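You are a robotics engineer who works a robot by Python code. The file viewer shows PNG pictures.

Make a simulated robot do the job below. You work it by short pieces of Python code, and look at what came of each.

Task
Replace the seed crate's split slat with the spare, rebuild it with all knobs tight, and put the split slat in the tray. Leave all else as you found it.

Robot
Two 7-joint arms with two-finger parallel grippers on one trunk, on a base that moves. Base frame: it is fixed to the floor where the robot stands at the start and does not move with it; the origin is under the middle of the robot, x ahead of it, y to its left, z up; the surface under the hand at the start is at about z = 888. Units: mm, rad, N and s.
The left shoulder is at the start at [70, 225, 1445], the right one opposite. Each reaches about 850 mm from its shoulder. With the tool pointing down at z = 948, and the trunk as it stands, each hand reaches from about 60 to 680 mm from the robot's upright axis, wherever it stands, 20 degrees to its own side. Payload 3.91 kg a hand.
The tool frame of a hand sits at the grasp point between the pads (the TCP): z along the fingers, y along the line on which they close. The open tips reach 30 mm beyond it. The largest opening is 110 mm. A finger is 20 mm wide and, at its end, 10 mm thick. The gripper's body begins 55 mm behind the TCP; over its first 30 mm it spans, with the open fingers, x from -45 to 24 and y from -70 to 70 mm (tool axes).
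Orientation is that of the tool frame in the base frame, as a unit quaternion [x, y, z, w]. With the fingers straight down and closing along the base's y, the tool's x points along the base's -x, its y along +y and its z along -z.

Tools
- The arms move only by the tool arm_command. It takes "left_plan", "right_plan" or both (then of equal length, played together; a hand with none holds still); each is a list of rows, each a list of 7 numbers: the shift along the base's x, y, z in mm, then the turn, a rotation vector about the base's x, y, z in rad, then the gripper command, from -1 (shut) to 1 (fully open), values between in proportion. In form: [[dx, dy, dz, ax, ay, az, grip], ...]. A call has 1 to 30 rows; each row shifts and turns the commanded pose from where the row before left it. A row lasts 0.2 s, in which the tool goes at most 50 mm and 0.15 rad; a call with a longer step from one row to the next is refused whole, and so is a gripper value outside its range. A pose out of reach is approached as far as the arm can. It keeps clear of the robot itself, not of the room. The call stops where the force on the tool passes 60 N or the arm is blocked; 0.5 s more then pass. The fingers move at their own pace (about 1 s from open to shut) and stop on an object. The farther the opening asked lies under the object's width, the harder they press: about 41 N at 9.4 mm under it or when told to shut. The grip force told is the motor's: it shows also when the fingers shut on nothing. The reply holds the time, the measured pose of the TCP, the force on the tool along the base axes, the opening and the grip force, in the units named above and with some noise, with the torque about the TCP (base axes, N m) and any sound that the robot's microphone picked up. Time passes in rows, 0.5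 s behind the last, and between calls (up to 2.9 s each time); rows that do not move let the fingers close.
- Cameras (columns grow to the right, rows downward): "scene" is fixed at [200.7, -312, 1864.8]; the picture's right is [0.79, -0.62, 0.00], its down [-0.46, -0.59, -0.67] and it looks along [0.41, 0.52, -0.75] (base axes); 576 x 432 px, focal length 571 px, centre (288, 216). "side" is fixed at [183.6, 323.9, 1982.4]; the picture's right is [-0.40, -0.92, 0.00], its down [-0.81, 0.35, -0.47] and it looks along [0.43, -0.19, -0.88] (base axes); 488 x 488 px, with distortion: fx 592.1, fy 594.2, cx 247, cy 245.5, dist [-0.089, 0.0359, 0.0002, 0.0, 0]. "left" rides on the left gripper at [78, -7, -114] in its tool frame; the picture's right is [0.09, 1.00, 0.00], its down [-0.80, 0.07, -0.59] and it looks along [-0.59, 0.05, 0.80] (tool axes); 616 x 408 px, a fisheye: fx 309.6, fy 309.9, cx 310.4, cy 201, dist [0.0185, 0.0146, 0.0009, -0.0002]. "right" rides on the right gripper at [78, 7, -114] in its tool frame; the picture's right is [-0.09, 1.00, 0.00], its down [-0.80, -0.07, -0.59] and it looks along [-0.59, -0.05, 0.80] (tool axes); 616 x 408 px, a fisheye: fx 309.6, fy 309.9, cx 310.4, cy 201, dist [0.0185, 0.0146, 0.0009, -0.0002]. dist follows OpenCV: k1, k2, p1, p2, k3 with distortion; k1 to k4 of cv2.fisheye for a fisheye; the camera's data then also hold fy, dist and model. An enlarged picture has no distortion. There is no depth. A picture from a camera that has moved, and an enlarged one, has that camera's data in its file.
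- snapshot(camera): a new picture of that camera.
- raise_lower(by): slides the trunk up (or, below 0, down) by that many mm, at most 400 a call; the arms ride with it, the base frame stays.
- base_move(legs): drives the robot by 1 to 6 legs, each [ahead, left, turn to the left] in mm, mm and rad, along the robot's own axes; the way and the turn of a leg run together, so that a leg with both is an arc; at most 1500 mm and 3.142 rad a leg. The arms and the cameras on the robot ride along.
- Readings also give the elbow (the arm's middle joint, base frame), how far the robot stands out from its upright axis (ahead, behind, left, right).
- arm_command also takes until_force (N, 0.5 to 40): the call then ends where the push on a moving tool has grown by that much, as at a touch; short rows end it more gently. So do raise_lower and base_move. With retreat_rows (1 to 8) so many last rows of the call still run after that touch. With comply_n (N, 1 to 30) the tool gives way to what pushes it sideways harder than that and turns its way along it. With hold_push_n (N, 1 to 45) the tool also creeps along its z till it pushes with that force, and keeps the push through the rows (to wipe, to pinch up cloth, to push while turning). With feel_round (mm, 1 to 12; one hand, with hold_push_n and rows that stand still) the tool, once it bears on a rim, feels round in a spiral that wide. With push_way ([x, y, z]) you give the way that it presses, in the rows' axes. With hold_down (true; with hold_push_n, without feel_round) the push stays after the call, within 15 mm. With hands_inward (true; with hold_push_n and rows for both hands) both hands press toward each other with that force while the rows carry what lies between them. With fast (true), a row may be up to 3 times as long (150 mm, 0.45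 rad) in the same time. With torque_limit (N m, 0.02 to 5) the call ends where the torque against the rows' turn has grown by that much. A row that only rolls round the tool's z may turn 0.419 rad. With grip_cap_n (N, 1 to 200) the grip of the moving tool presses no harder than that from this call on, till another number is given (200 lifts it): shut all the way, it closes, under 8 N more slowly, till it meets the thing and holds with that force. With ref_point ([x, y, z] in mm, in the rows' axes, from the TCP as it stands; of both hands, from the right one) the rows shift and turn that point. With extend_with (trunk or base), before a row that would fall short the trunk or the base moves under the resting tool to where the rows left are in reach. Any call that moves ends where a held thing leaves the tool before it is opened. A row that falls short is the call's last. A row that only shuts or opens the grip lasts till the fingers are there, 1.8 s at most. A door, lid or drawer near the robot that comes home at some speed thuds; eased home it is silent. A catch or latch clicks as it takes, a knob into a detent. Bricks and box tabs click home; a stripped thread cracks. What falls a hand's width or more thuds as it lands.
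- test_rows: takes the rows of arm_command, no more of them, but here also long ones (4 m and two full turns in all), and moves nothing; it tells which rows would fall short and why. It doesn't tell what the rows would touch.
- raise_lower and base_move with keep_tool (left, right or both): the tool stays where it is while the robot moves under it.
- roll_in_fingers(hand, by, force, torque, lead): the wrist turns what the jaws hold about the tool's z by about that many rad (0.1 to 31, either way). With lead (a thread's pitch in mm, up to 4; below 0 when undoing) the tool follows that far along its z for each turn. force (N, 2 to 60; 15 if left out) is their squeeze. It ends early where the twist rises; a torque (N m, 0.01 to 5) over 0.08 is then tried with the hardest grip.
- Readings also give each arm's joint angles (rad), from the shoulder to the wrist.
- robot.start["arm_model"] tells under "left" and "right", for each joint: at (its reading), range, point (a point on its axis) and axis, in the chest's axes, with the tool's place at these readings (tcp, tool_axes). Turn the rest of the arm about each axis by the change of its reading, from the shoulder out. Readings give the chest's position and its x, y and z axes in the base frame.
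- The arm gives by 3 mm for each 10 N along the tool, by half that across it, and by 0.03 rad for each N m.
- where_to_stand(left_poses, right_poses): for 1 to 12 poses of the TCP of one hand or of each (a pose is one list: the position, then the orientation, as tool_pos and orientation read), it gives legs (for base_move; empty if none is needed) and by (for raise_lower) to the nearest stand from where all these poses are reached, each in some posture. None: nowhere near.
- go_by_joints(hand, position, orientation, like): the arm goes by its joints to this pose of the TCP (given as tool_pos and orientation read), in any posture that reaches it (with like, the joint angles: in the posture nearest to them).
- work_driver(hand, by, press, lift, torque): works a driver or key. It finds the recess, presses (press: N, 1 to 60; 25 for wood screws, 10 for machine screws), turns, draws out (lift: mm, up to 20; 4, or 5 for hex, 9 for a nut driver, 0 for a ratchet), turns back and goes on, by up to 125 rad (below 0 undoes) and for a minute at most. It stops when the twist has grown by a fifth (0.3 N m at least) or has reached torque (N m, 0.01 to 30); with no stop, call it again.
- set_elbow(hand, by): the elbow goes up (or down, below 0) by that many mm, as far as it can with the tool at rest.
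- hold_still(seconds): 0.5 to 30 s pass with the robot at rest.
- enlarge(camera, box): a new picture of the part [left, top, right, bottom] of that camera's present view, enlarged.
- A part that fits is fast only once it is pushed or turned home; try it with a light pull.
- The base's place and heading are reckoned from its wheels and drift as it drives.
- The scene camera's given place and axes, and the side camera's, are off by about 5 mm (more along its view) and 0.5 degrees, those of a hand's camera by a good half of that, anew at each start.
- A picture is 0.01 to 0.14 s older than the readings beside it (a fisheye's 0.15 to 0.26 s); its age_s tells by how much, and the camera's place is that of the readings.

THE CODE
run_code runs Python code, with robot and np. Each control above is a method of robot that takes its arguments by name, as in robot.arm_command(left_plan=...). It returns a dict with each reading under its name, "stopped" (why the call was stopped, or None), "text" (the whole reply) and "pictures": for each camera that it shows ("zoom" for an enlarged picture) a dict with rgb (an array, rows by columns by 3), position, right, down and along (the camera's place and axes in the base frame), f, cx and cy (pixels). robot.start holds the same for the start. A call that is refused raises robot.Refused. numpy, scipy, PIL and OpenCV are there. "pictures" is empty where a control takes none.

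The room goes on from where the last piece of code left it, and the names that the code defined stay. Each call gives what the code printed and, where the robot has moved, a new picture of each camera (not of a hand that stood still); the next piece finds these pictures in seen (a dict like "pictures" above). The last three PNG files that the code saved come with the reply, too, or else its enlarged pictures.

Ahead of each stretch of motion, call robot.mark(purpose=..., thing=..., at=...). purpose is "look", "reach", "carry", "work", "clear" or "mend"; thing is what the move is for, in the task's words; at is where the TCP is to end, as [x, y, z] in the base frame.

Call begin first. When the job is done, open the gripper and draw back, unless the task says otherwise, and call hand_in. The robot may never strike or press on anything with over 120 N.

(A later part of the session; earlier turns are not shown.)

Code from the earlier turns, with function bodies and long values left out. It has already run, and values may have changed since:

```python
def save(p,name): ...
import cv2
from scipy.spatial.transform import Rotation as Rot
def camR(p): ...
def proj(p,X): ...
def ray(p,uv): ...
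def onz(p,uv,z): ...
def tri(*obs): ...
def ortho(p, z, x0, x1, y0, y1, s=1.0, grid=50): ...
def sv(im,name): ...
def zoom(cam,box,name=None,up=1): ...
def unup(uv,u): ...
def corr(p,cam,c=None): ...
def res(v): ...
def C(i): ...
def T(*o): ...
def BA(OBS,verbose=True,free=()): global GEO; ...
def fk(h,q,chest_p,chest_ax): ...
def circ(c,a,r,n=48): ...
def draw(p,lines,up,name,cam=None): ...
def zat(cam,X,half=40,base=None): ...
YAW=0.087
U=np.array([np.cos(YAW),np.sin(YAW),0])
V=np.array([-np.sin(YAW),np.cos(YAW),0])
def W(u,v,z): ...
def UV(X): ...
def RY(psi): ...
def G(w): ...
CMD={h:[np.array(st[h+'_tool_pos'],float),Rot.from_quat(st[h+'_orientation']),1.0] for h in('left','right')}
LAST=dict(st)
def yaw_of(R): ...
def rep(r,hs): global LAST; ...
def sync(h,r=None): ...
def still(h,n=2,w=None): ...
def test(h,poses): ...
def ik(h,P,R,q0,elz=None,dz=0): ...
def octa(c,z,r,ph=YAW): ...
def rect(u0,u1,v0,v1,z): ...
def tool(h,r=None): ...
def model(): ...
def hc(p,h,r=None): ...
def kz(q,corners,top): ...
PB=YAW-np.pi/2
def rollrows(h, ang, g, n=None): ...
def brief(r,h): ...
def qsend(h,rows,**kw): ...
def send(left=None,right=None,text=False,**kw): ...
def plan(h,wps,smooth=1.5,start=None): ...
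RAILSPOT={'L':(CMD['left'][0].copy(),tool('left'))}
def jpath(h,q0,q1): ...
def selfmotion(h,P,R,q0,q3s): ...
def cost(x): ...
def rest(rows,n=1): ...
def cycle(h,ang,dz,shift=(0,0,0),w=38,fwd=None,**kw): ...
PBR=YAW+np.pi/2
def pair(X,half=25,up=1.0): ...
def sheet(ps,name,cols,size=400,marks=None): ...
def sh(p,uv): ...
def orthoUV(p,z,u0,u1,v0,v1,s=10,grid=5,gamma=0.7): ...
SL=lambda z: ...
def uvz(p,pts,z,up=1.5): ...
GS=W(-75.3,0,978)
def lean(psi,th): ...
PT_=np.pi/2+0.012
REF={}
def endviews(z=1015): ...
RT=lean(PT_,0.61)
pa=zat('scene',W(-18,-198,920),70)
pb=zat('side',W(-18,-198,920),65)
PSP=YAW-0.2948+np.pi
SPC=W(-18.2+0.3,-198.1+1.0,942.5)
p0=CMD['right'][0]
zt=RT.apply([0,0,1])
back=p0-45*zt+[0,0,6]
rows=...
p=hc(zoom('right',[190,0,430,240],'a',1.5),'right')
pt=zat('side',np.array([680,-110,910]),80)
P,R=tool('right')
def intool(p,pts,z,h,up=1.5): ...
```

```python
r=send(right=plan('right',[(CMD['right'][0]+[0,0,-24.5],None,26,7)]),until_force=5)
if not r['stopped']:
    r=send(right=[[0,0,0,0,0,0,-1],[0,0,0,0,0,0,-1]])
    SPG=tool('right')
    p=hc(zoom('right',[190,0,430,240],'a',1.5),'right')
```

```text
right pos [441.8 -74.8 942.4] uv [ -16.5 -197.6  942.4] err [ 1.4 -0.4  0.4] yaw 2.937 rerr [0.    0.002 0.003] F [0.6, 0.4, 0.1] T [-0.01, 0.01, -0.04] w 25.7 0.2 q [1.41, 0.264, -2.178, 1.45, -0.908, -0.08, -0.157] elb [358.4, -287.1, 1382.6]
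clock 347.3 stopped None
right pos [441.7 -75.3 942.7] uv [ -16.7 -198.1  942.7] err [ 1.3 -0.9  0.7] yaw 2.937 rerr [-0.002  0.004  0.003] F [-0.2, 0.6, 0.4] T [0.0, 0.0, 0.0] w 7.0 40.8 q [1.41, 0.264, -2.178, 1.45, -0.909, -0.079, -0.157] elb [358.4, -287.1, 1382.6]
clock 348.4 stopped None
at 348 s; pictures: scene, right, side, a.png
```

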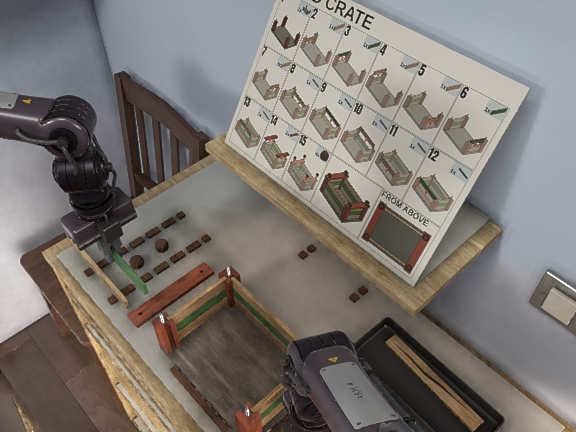

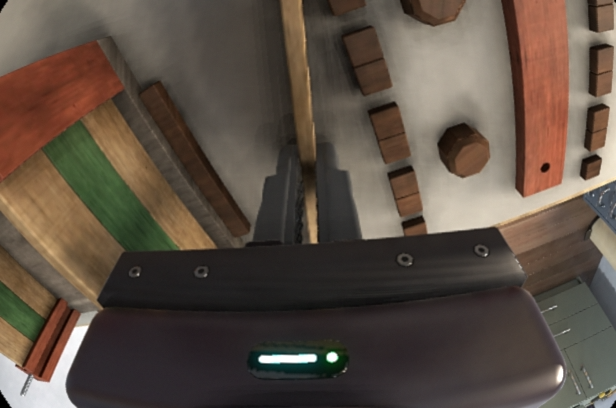

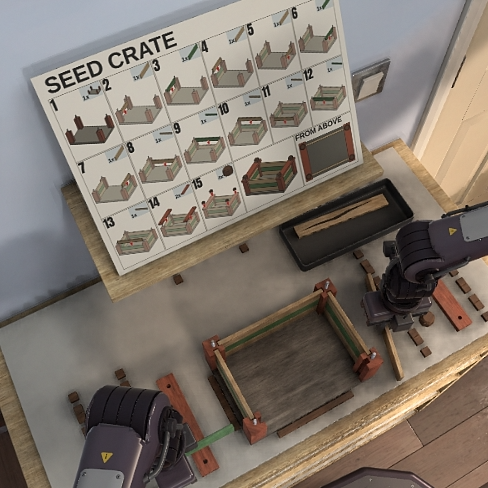

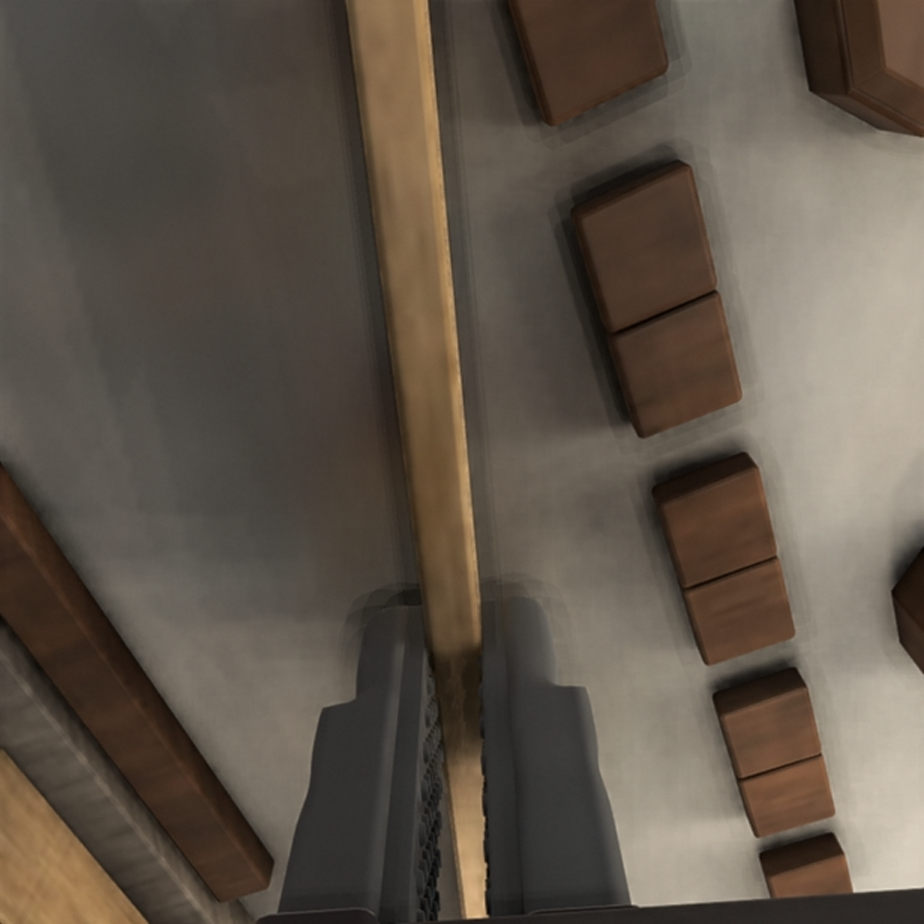

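```python
robot.mark(purpose='carry',thing='spare slat',at=W(-75,-1.5,953).tolist())
p0=CMD['right'][0]
rows=plan('right',[(W(-20,-200,1040),None,0,32),(W(-35,-185,1082),PSP-0.2,0,32),(W(-75,-20,1082),PBR,0,35),(W(-75,-1.5,1076),PBR,0,20),(W(-75,-1.5,1051),PBR,0,12)])
print(robot.test_rows(right_plan=rows)['text'],len(rows))
r=send(right=rest(rows,1))
E=endviews();sheet(E,'b.png',2,430)
```

```text
every row is in reach 17
right pos [ 367.1  114.7 1050.5] uv [ -74.5   -2.3 1050.5] err [ 0.6 -0.8 -0.5] yaw 1.654 rerr [ 0.003 -0.003 -0.004] F [-0.1, -0.8, 0.0] T [-0.04, 0.0, -0.01] w 7.0 40.5 q [1.539, -0.176, -1.965, 1.466, -1.175, 0.002, 1.564] elb [363.9, -158.1, 1423.9]
clock 352.1 stopped None
at 352 s; pictures: scene, right, side, b.png
```

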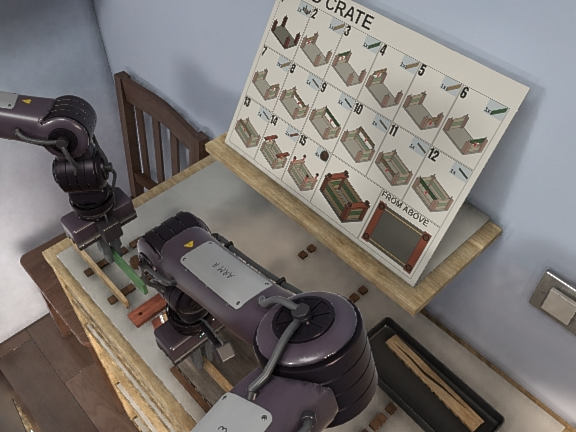

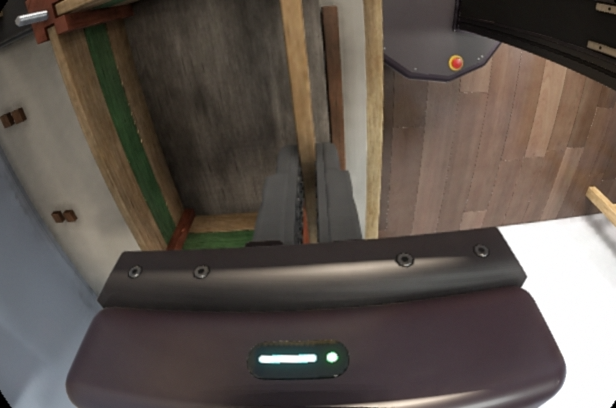

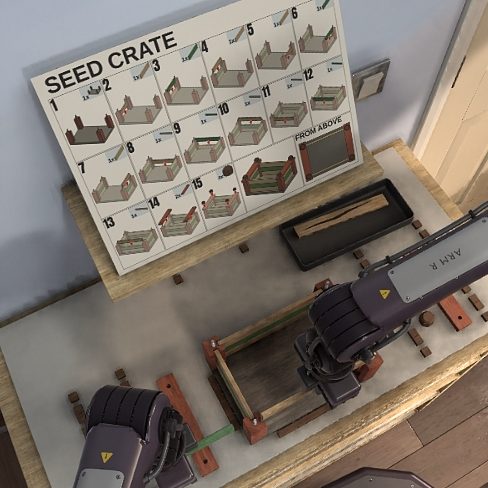

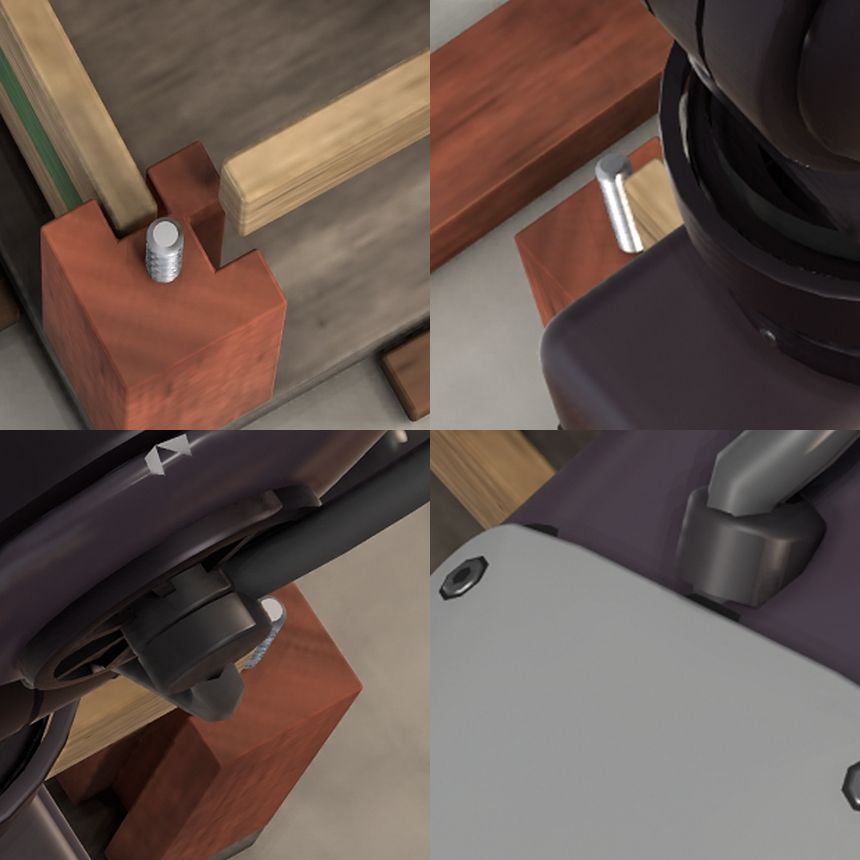

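```python
def bp(p,uv,z): return UV(onz(p,(uv[0]+p['off'][0],uv[1]+p['off'][1]),z))
print('ref left bottom',bp(REF['e'][0],(225,237),1007),'top',bp(REF['e'][0],(222,193),1036.3))
print('now left bottom',bp(E[0],(240,236),1004.8),'top',bp(E[0],(240,193),1034.3))
print('groove corners',bp(E[0],(216,270),997),bp(E[0],(257,249),997),bp(E[0],(189,222),997))
pr=hc(zoom('right',[215,0,616,120]),'right')
P,R=tool('right')
ims=[orthoUV(REF['r'],1036.3,-95,-55,-125,-40,8,5),orthoUV(pr,1034.3,-95,-55,-125,-40,8,5),orthoUV(pr,997,-95,-55,-125,-40,8,5)]
sv(np.vstack(ims),'a.png')
```

```text
ref left bottom [ -77.2  104.9 1007. ] top [ -76.   105.4 1036.3]
now left bottom [ -77.9  102.4 1004.8] top [ -77.   102.7 1034.3]
groove corners [-79.4 107.6 997. ] [-79.7 100.1 997. ] [-70.6 107.8 997. ]
at 352 s; pictures: a.png
```

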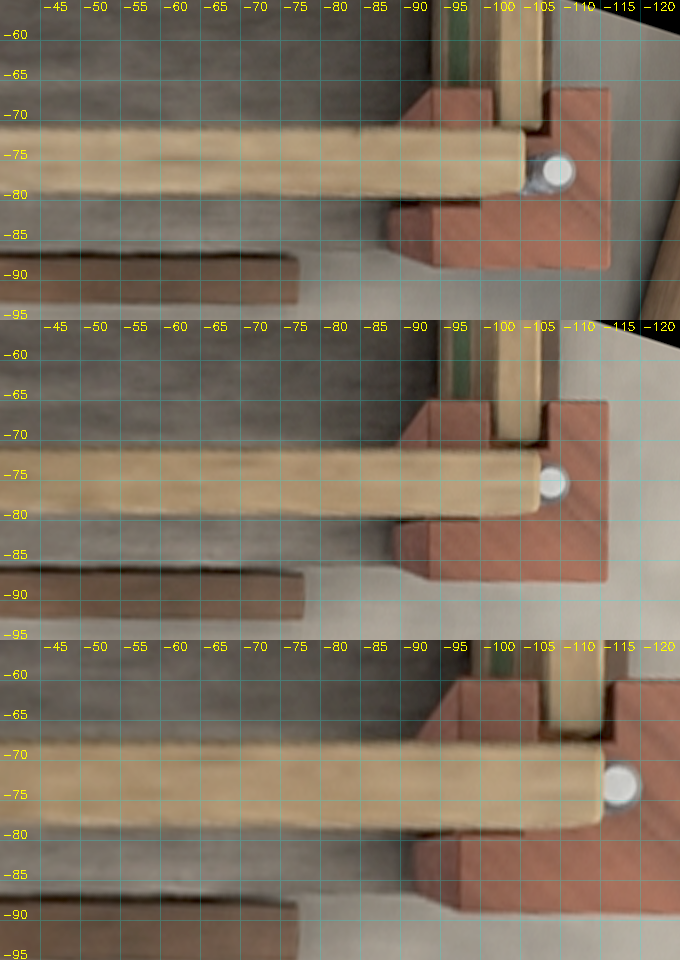

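```python
d=3.2*V+0.4*U
r=send(right=rest([[d[0],d[1],-4.5,0,0,0.005,-1]],1))
E=endviews(1010);pr=hc(zoom('right',[215,0,616,120]),'right')
P,R=tool('right');zb=P[2]-45.7
sv(np.hstack([np.vstack([orthoUV(E[0],zb,-95,-55,85,125,9,5),orthoUV(E[0],997,-95,-55,85,125,9,5)]),np.vstack([orthoUV(pr,zb+29.5,-95,-55,-125,-85,9,5),orthoUV(pr,997,-95,-55,-125,-85,9,5)])]),'a.png')
```

```text
right pos [ 367.4  116.9 1046.3] uv [ -74.    -0.2 1046.3] err [ 0.8 -1.8 -0.2] yaw 1.664 rerr [0.001 0.001 0.001] F [-0.5, 0.3, -0.2] T [0.0, 0.04, -0.02] w 7.0 41.0 q [1.529, -0.192, -1.972, 1.442, -1.171, 0.005, 1.55] elb [361.4, -146.8, 1423.2]
clock 352.8 stopped None
at 353 s; pictures: scene, right, side, a.png
```

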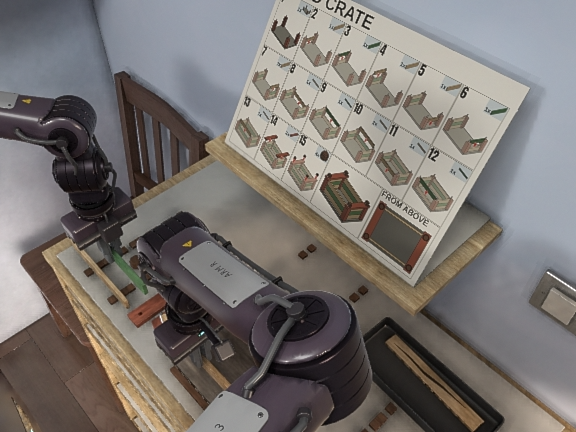

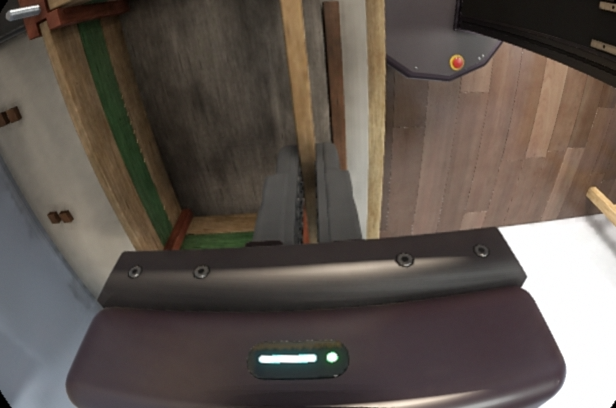

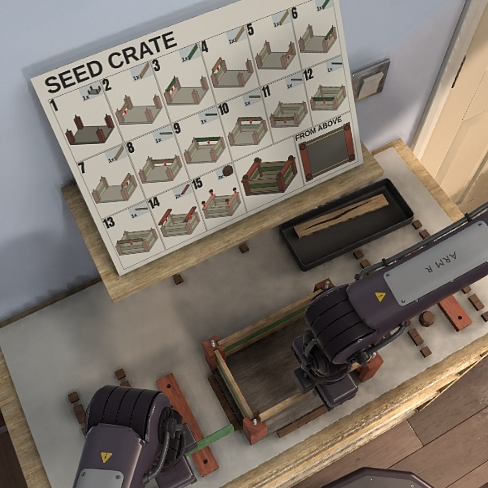

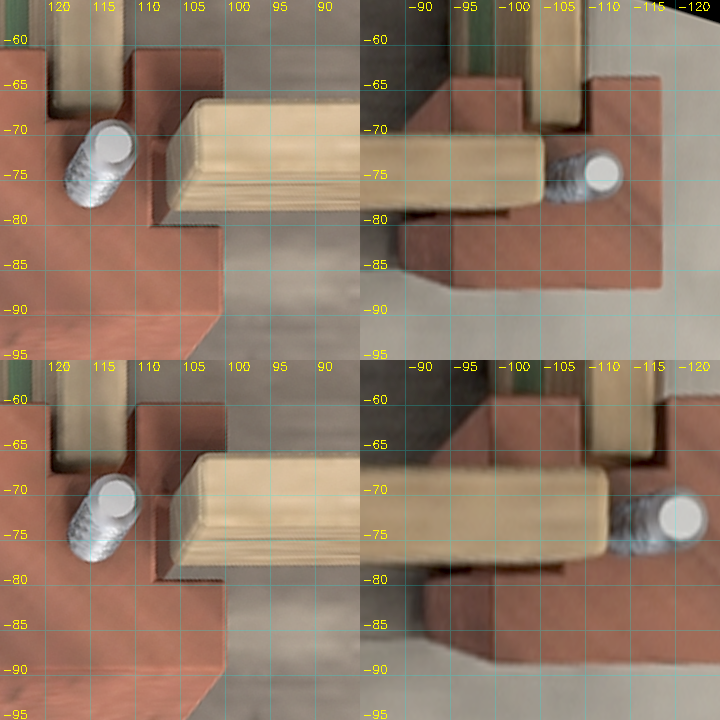

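```python
r=send(right=[[0,0,-2,0,0,0,-1]]*4+[[0,0,-5,0,0,0,-1]]*15+[[0,0,-2,0,0,0,-1]]*9,until_force=6)
E=endviews(950);sheet(E,'b.png',2,430)
```

```text
right pos [367.6 118.2 955.5] uv [-73.7   1.1 955.5] err [ 1.  -0.5  0. ] yaw 1.664 rerr [0.004 0.002 0.001] F [-0.3, 0.0, -0.4] T [0.05, 0.01, -0.03] w 7.0 40.9 q [1.278, -0.227, -2.032, 1.204, -1.1, -0.134, 1.374] elb [344.3, -141.3, 1352.8]
clock 358.4 stopped stopped in row 25 (right hand): the force on the tool changed by as much as was asked; the commanded pose now lies on the row's line, as far along as the tool got
at 358 s; pictures: scene, right, side, b.png
```

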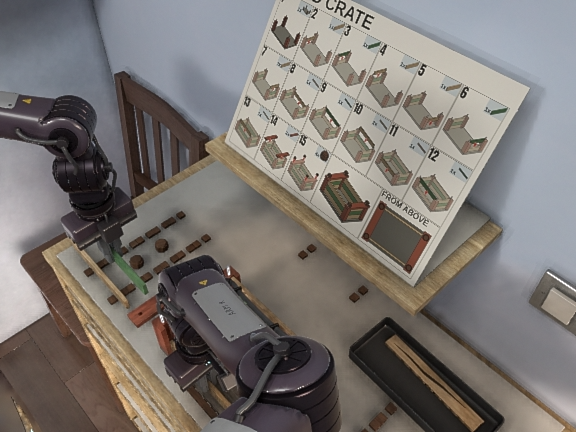

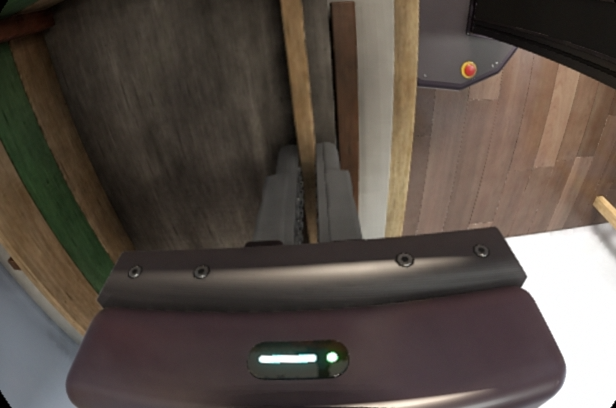

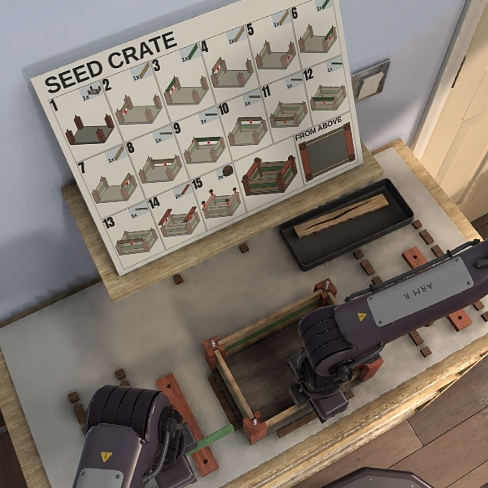

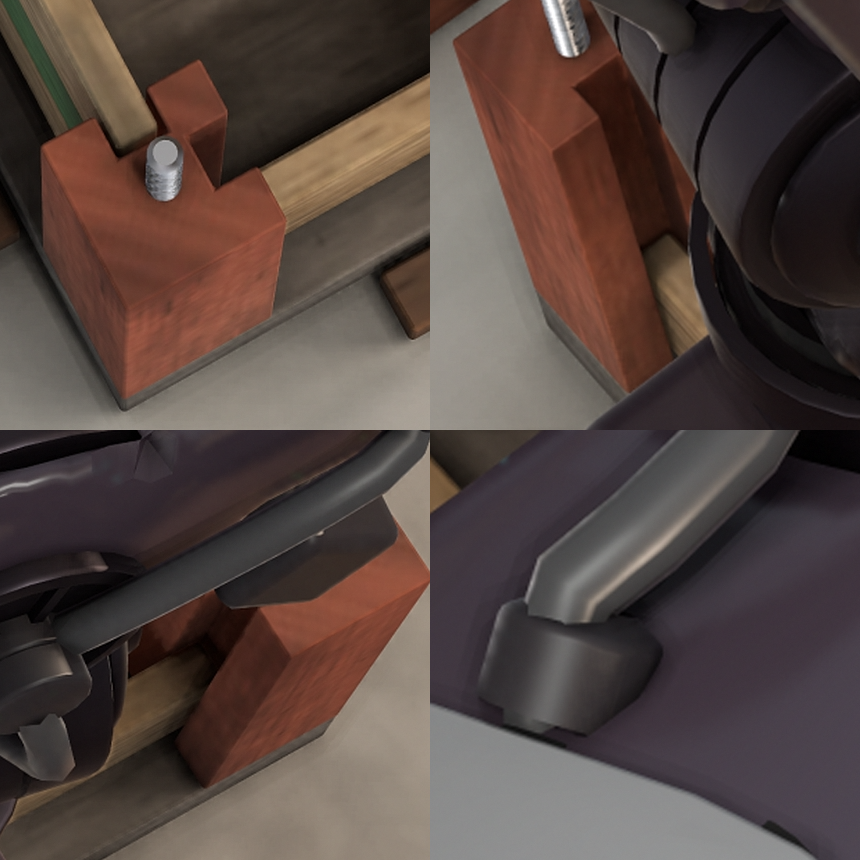

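```python
robot.mark(purpose='clear',thing='spare slat',at=W(-75,0,1066).tolist())
r=qsend('right',still('right',1,24))
p0=CMD['right'][0]
r=send(right=plan('right',[(p0+[0,0,95],None,24,35),(W(-65,-70,1070),PBR-0.1,24,40),(W(-30,-215,1062),0.9,48,45)]))
RR=RAILSPOT['R'][0]+[0,0,-0.7]
robot.mark(purpose='reach',thing='right rail',at=RR.tolist())
r=send(right=rest(plan('right',[(RR+[0,0,50],YAW,48,40),(RR+[0,0,20],YAW,48,20)]),1))
p=hc(zoom('right',[200,0,420,220],'a',1.4),'right')
```

```text
yaw 1.66 [-73.8   0.6 955.8] F [-0.1, -0.6, 0.5] T [-0.02, 0.01, 0.03] w 23.5 t 359.1 None
right pos [ 431.4  -93.7 1063.2] uv [ -28.5 -215.5 1063.2] err [ 1.5 -0.4  1.2] yaw 0.900 rerr [ 0.004 -0.    -0.   ] F [-0.1, 0.0, 1.2] T [0.02, 0.02, 0.02] w 47.5 0.1 q [1.518, 0.503, -1.895, 1.772, -1.229, -0.115, 1.927] elb [341.2, -353.8, 1423.1]
clock 361.8 stopped None
right pos [ 470.6 -216.2  950.1] uv [  -0.1 -341.   950.1] err [-0.  -1.  -0.2] yaw 0.088 rerr [-0.002  0.004  0.001] F [0.4, -0.9, 0.7] T [-0.02, -0.03, 0.03] w 47.5 0.1 q [1.286, 0.675, -1.92, 1.45, -1.021, -0.161, 2.253] elb [301.9, -399.9, 1367.1]
clock 364.1 stopped None
at 364 s; pictures: scene, right, side, a.png
```

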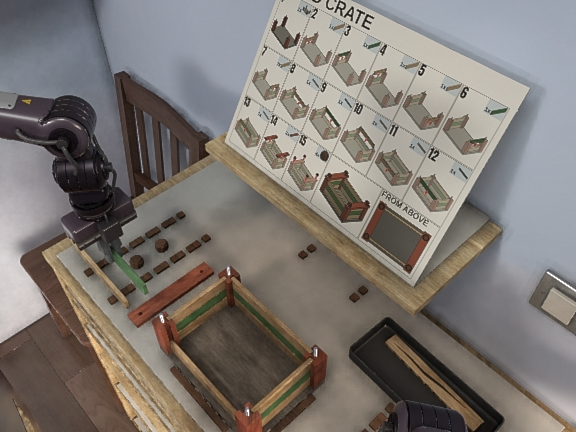

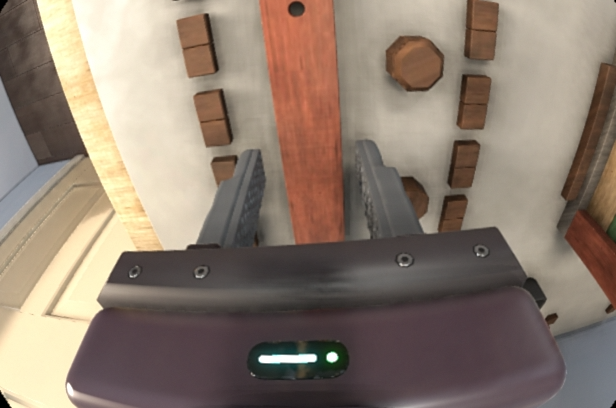

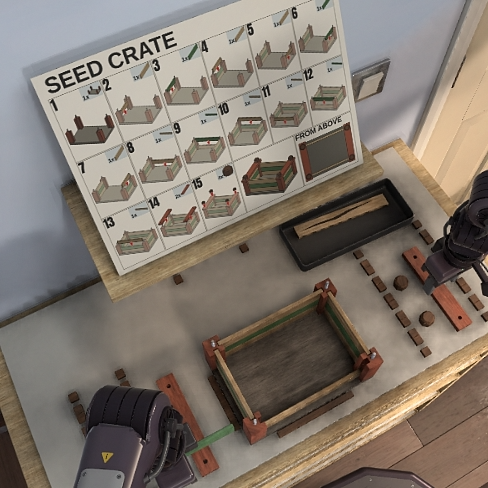

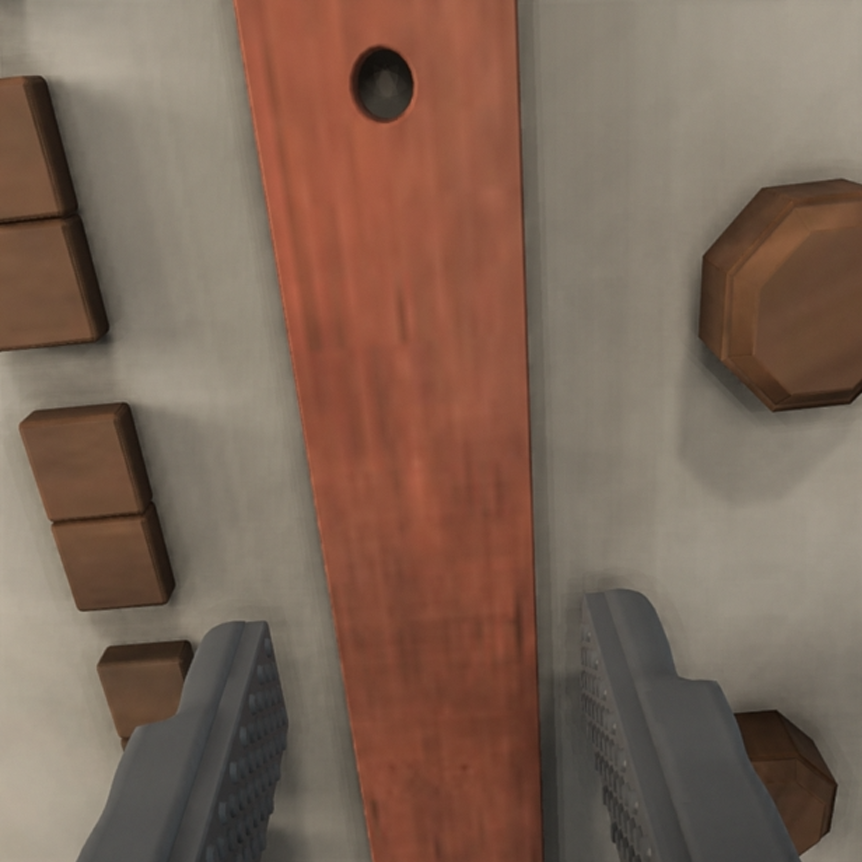

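```python
print(np.array(LAST['left_tool_pos'])-CMD['left'][0]);sync('left')
robot.mark(purpose='carry',thing='green slat',at=GS.tolist())
r=send(left=rest(plan('left',[(W(-74.8,15,1077),PB,0,42),(W(-74.8,-0.3,1070),PB,0,18),(W(-74.8,-0.3,1043),PB,0,11)]),1))
def checkL(drop):
    global E,pl_
    E=endviews(1010);pl_=hc(zoom('left',[215,0,616,120]),'left')
    P,R=tool('left');zb=P[2]-drop
    a=np.vstack([orthoUV(pl_,zb+29,-95,-55,85,125,9,5),orthoUV(pl_,997,-95,-55,85,125,9,5)])
    b=np.vstack([orthoUV(E[2],zb,-95,-55,-125,-85,9,5),orthoUV(E[2],997,-95,-55,-125,-85,9,5)])
    c=np.vstack([orthoUV(E[3],zb,-95,-55,-125,-85,9,5),orthoUV(E[3],997,-95,-55,-125,-85,9,5)])
    sv(np.hstack([a,b,c]),'a.png')
checkL(40)
```

```text
[ 2.50668252  0.32618843 -2.        ]
left pos [ 366.1  115.6 1044.2] uv [ -75.4   -1.4 1044.2] err [-0.5 -1.1  1.2] yaw -1.487 rerr [-0.001 -0.004 -0.004] F [0.8, -0.5, -0.5] T [-0.02, -0.04, 0.0] w 6.6 41.0 q [1.45, 0.616, -1.916, 1.988, -1.222, -0.264, 1.424] elb [322.9, 385.4, 1407.9]
clock 367.4 stopped None
at 367 s; pictures: scene, left, side, a.png
```

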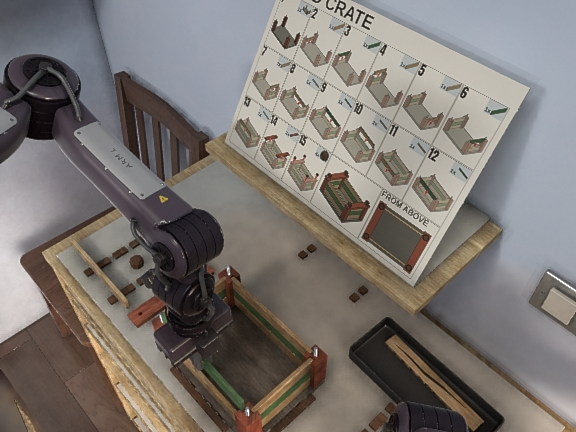

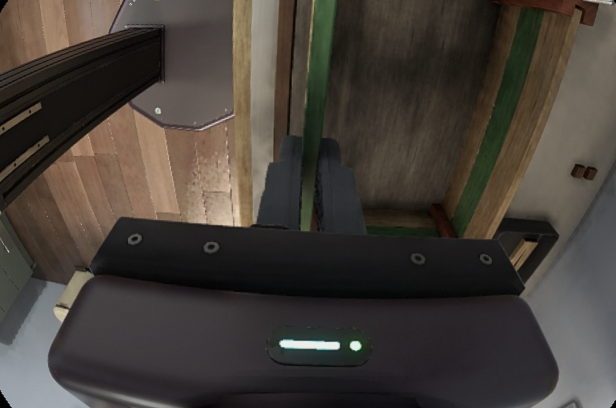

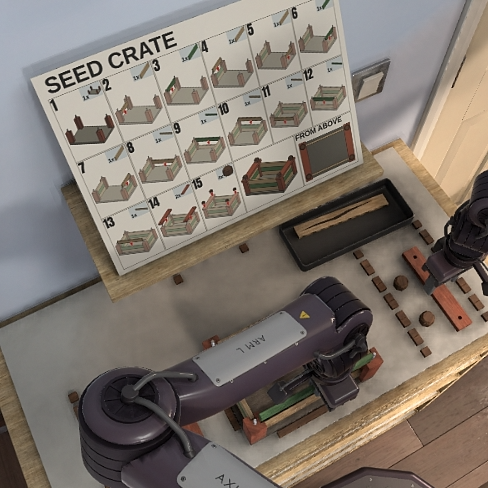

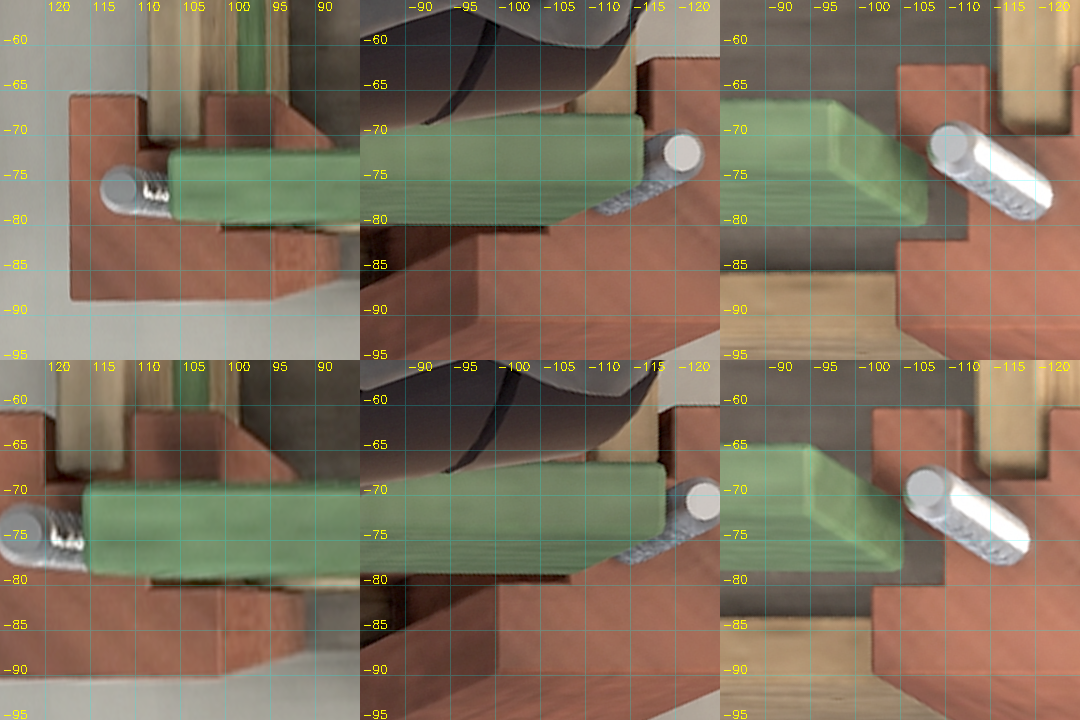

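```python
d=0.6*U+0.6*V
r=send(left=[[d[0],d[1],-2,0,0,0.003,-1]]+[[0,0,-2,0,0,0,-1]]*5+[[0,0,-5,0,0,0,-1]]*9+[[0,0,-2,0,0,0,-1]]*8,until_force=6)
```

```text
left pos [366.8 116.  979.3] uv [-74.7  -1.  979.3] err [-0.4 -1.4  0. ] yaw -1.485 rerr [-0.001 -0.001 -0.004] F [-0.4, -0.4, -0.2] T [-0.05, 0.0, 0.03] w 6.6 40.9 q [1.335, 0.565, -1.991, 1.834, -1.08, -0.333, 1.316] elb [321.7, 369.2, 1373.3]
clock 372.4 stopped stopped in row 22 (left hand): the force on the tool changed by as much as was asked; the commanded pose now lies on the row's line, as far along as the tool got
at 372 s; pictures: scene, left, side
```

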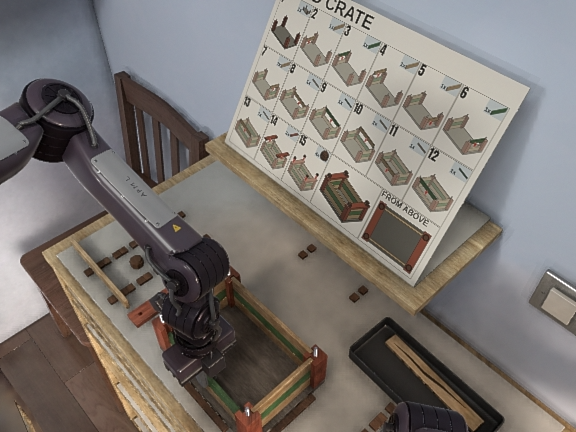

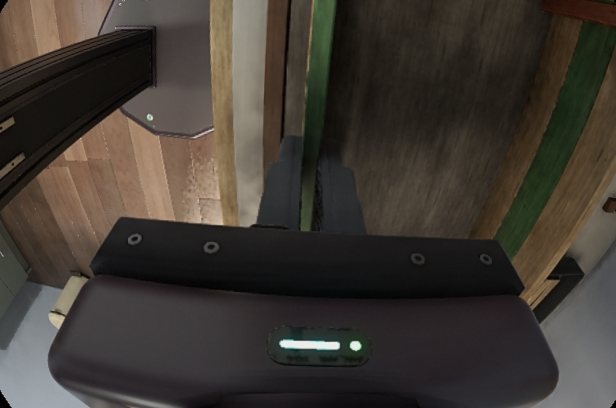

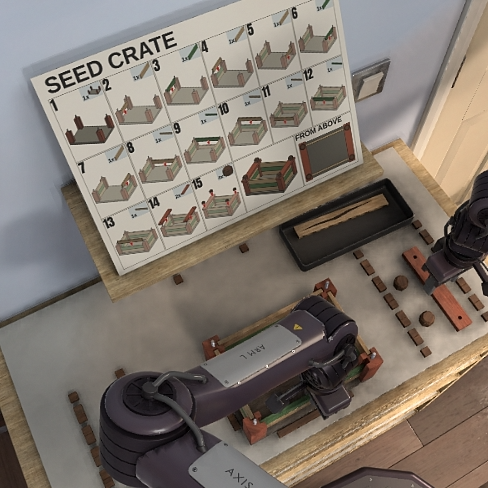

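```python
robot.mark(purpose='clear',thing='green slat',at=W(-75,0,1060).tolist())
r=qsend('left',still('left',1,26))
TG=W(-84.5,353.8,937)
robot.mark(purpose='reach',thing='top slat',at=TG.tolist())
p0=CMD['left'][0]
r=send(left=rest(plan('left',[(p0+[0,0,65],PB,26,32),(W(-76,55,1068),PB,26,40),(W(-80,215,1066),PB,26,45),(TG+[0,0,55],PB,26,42),(TG,PB,26,18)]),1))
p=hc(zoom('left',[190,0,430,240],'a',1.5),'left')
```

```text
yaw -1.48 [-75.   -0.7 979.1] F [0.5, 0.1, -0.6] T [0.0, 0.01, -0.02] w 25.8 t 373.2 None
left pos [326.9 467.2 935.8] uv [-83.9 352.3 935.8] err [ 0.7 -1.4 -1.2] yaw -1.485 rerr [-0.001  0.001 -0.001] F [0.5, 0.7, 1.0] T [0.0, 0.01, -0.02] w 25.8 0.1 q [1.246, 1.388, -2.077, 1.628, -0.744, -0.101, 0.3] elb [133.6, 517.3, 1411.9]
clock 377.5 stopped None
at 378 s; pictures: scene, left, side, a.png
```

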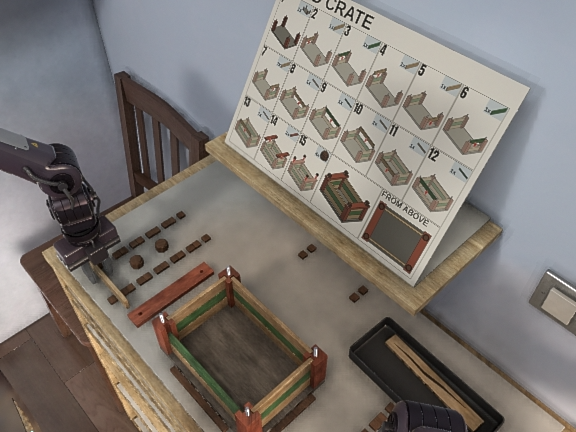

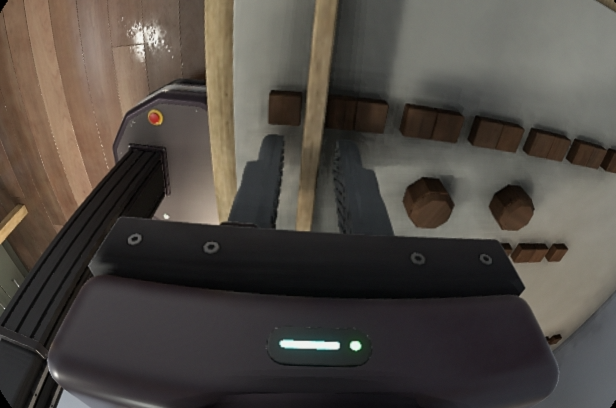

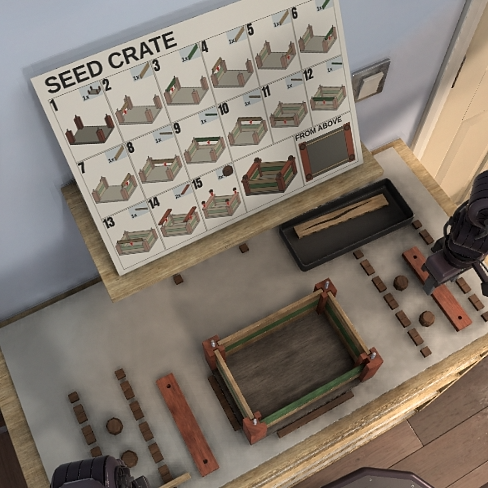

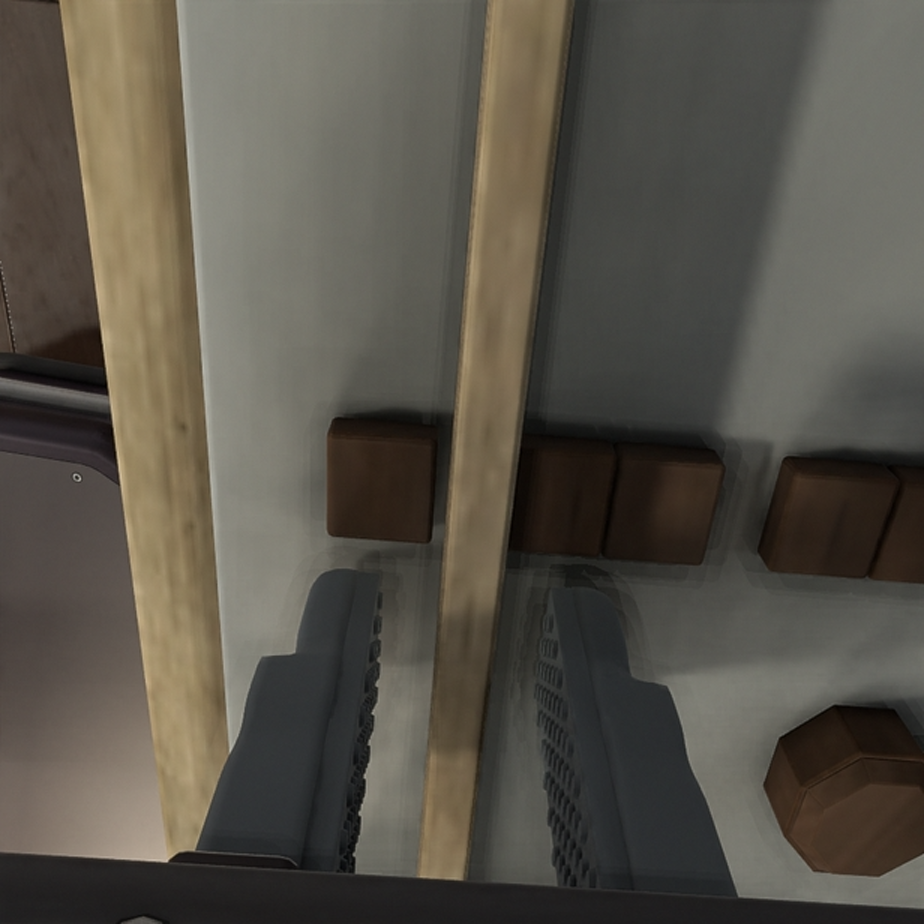

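```python
r=send(left=[[0,0,0,0,0,0,-1],[0,0,0,0,0,0,-1]])
dv=UV(r['left_tool_pos'])[1]-353.5
robot.mark(purpose='carry',thing='top slat',at=W(-75,dv,1007).tolist())
p0=CMD['left'][0]
r=send(left=rest(plan('left',[(p0+[0,0,25],PB,0,14),(p0+[0,0,95]-10*V,PB,0,40),(W(-78,280,1078),PB,0,42),(W(-74.6,15,1077),PB,0,45),(W(-74.4,dv+0.7,1070),PB,0,18),(W(-74.4,dv+0.7,1041),PB,0,11)]),1))
checkL(39)
```

```text
left pos [326.7 467.4 935.7] uv [-84.1 352.5 935.7] err [ 0.5 -1.2 -1.3] yaw -1.482 rerr [-0.006 -0.     0.002] F [-0.1, 0.0, -0.4] T [-0.01, 0.03, 0.01] w 6.8 41.3 q [1.246, 1.386, -2.077, 1.627, -0.745, -0.098, 0.3] elb [134.8, 520.0, 1409.8]
clock 378.7 stopped None
left pos [ 367.9  116.3 1038.7] uv [ -73.5   -0.8 1038.7] err [ 0.9 -0.4 -2.3] yaw -1.482 rerr [-0.004 -0.002  0.002] F [-0.6, 0.5, 0.3] T [0.03, 0.02, -0.01] w 6.8 41.1 q [1.461, 0.614, -1.932, 1.981, -1.208, -0.251, 1.424] elb [323.4, 381.4, 1403.8]
clock 383.2 stopped None
at 383 s; pictures: scene, left, side, a.png
```

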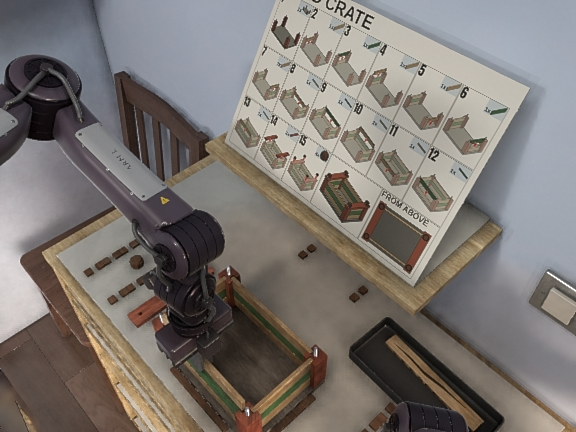

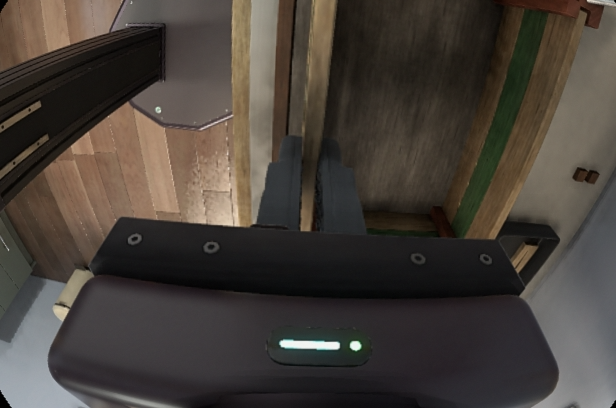

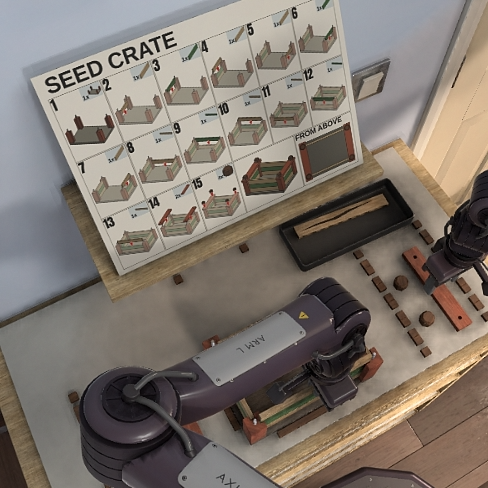

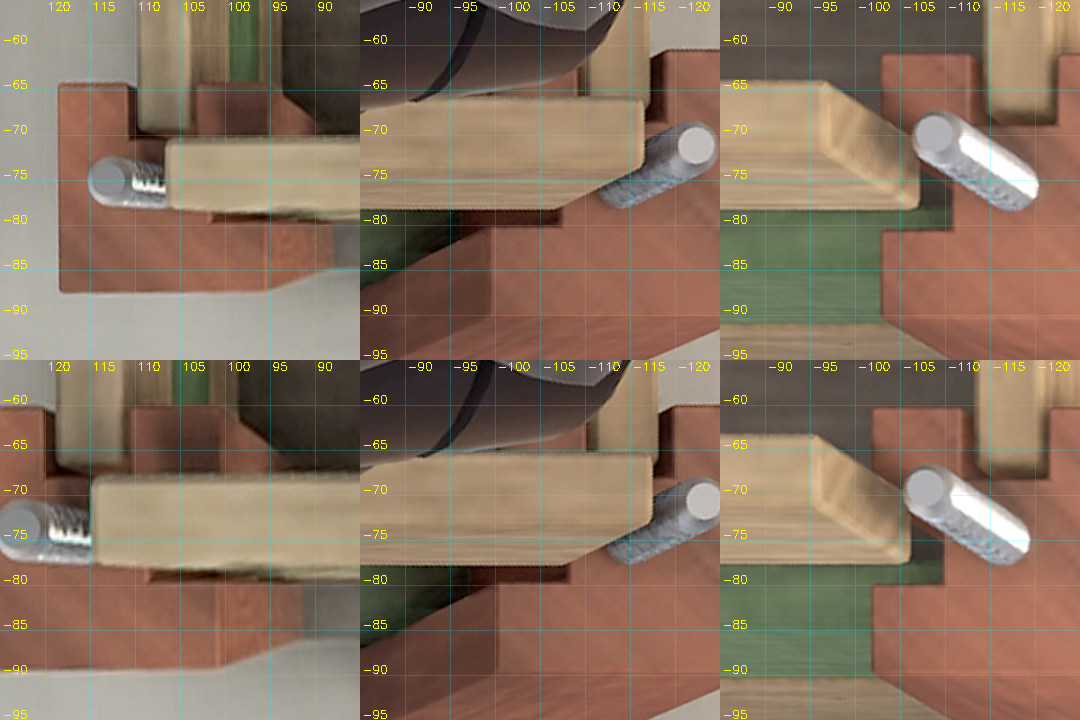

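```python
d=-0.7*U-0.2*V
r=send(left=[[d[0],d[1],-1,0,0,0,-1]]+[[0,0,-2,0,0,0,-1]]*3+[[0,0,-5,0,0,0,-1]]*4+[[0,0,-2,0,0,0,-1]]*7,until_force=6)
```

```text
left pos [ 367.9  114.7 1004.3] uv [ -73.7   -2.4 1004.3] err [ 1.6 -1.8  0. ] yaw -1.482 rerr [-0.006 -0.     0.002] F [0.3, 0.0, -0.2] T [-0.02, -0.03, 0.03] w 6.8 40.8 q [1.389, 0.59, -1.962, 1.906, -1.143, -0.302, 1.368] elb [321.6, 377.1, 1385.5]
clock 386.6 stopped stopped in row 15 (left hand): the force on the tool changed by as much as was asked; the commanded pose now lies on the row's line, as far along as the tool got
at 387 s; pictures: scene, left, side
```

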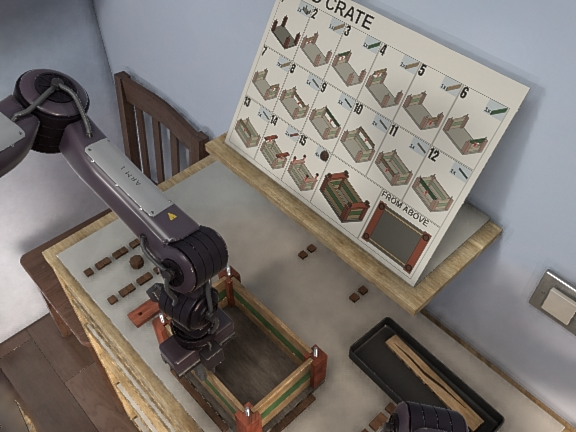

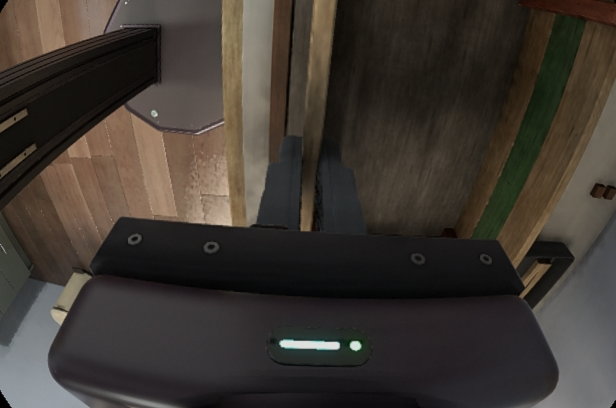

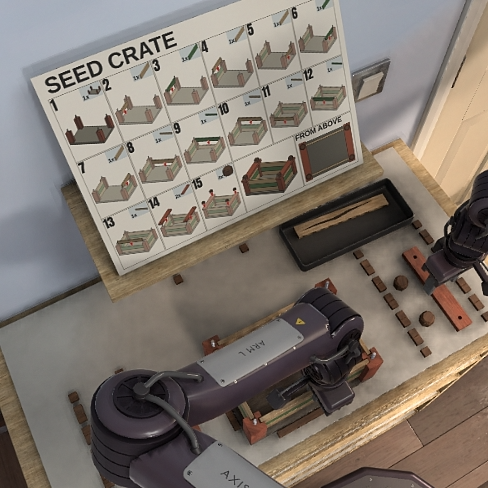

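```python
robot.mark(purpose='clear',thing='top slat',at=W(-75,0,1060).tolist())
r=qsend('left',still('left',1,26))
LR=W(-1.1,213.9,930.5)
robot.mark(purpose='reach',thing='left rail',at=LR.tolist())
p0=CMD['left'][0]
r=send(left=rest(plan('left',[(p0+[0,0,45],PB,26,28),(W(-60,60,1068),PB+0.35,50,40),(W(-8,205,1060),YAW,50,42),(LR+[0,0,50],YAW,50,40),(LR+[0,0,10],YAW,50,18)]),1))
p=hc(zoom('left',[200,0,420,220],'a',1.4),'left')
rowsI=[]
for cam in('side','scene'):
    rowsI.append(np.hstack([orthoUV(zat(cam,W(-75,v,997),25),997,-95,-55,v-25,v+25,11)[:440,:550] for v in(110,-110)]))
sv(np.vstack(rowsI),'b.png')
```

```text
yaw -1.48 [ -75.1   -1.2 1004.7] F [0.8, 0.4, 0.1] T [-0.01, 0.02, 0.02] w 25.8 t 387.6 None
left pos [421.6 335.3 940.6] uv [ -1.  212.7 940.6] err [ 0.2 -1.2  0.1] yaw 0.080 rerr [-0.     0.004 -0.007] F [0.2, -0.4, 0.3] T [0.01, 0.01, -0.01] w 49.7 0.2 q [1.232, 1.018, -1.922, 1.573, -0.93, -0.178, 2.183] elb [228.6, 470.5, 1376.7]
clock 392.4 stopped None
at 392 s; pictures: scene, left, side, a.png, b.png
```

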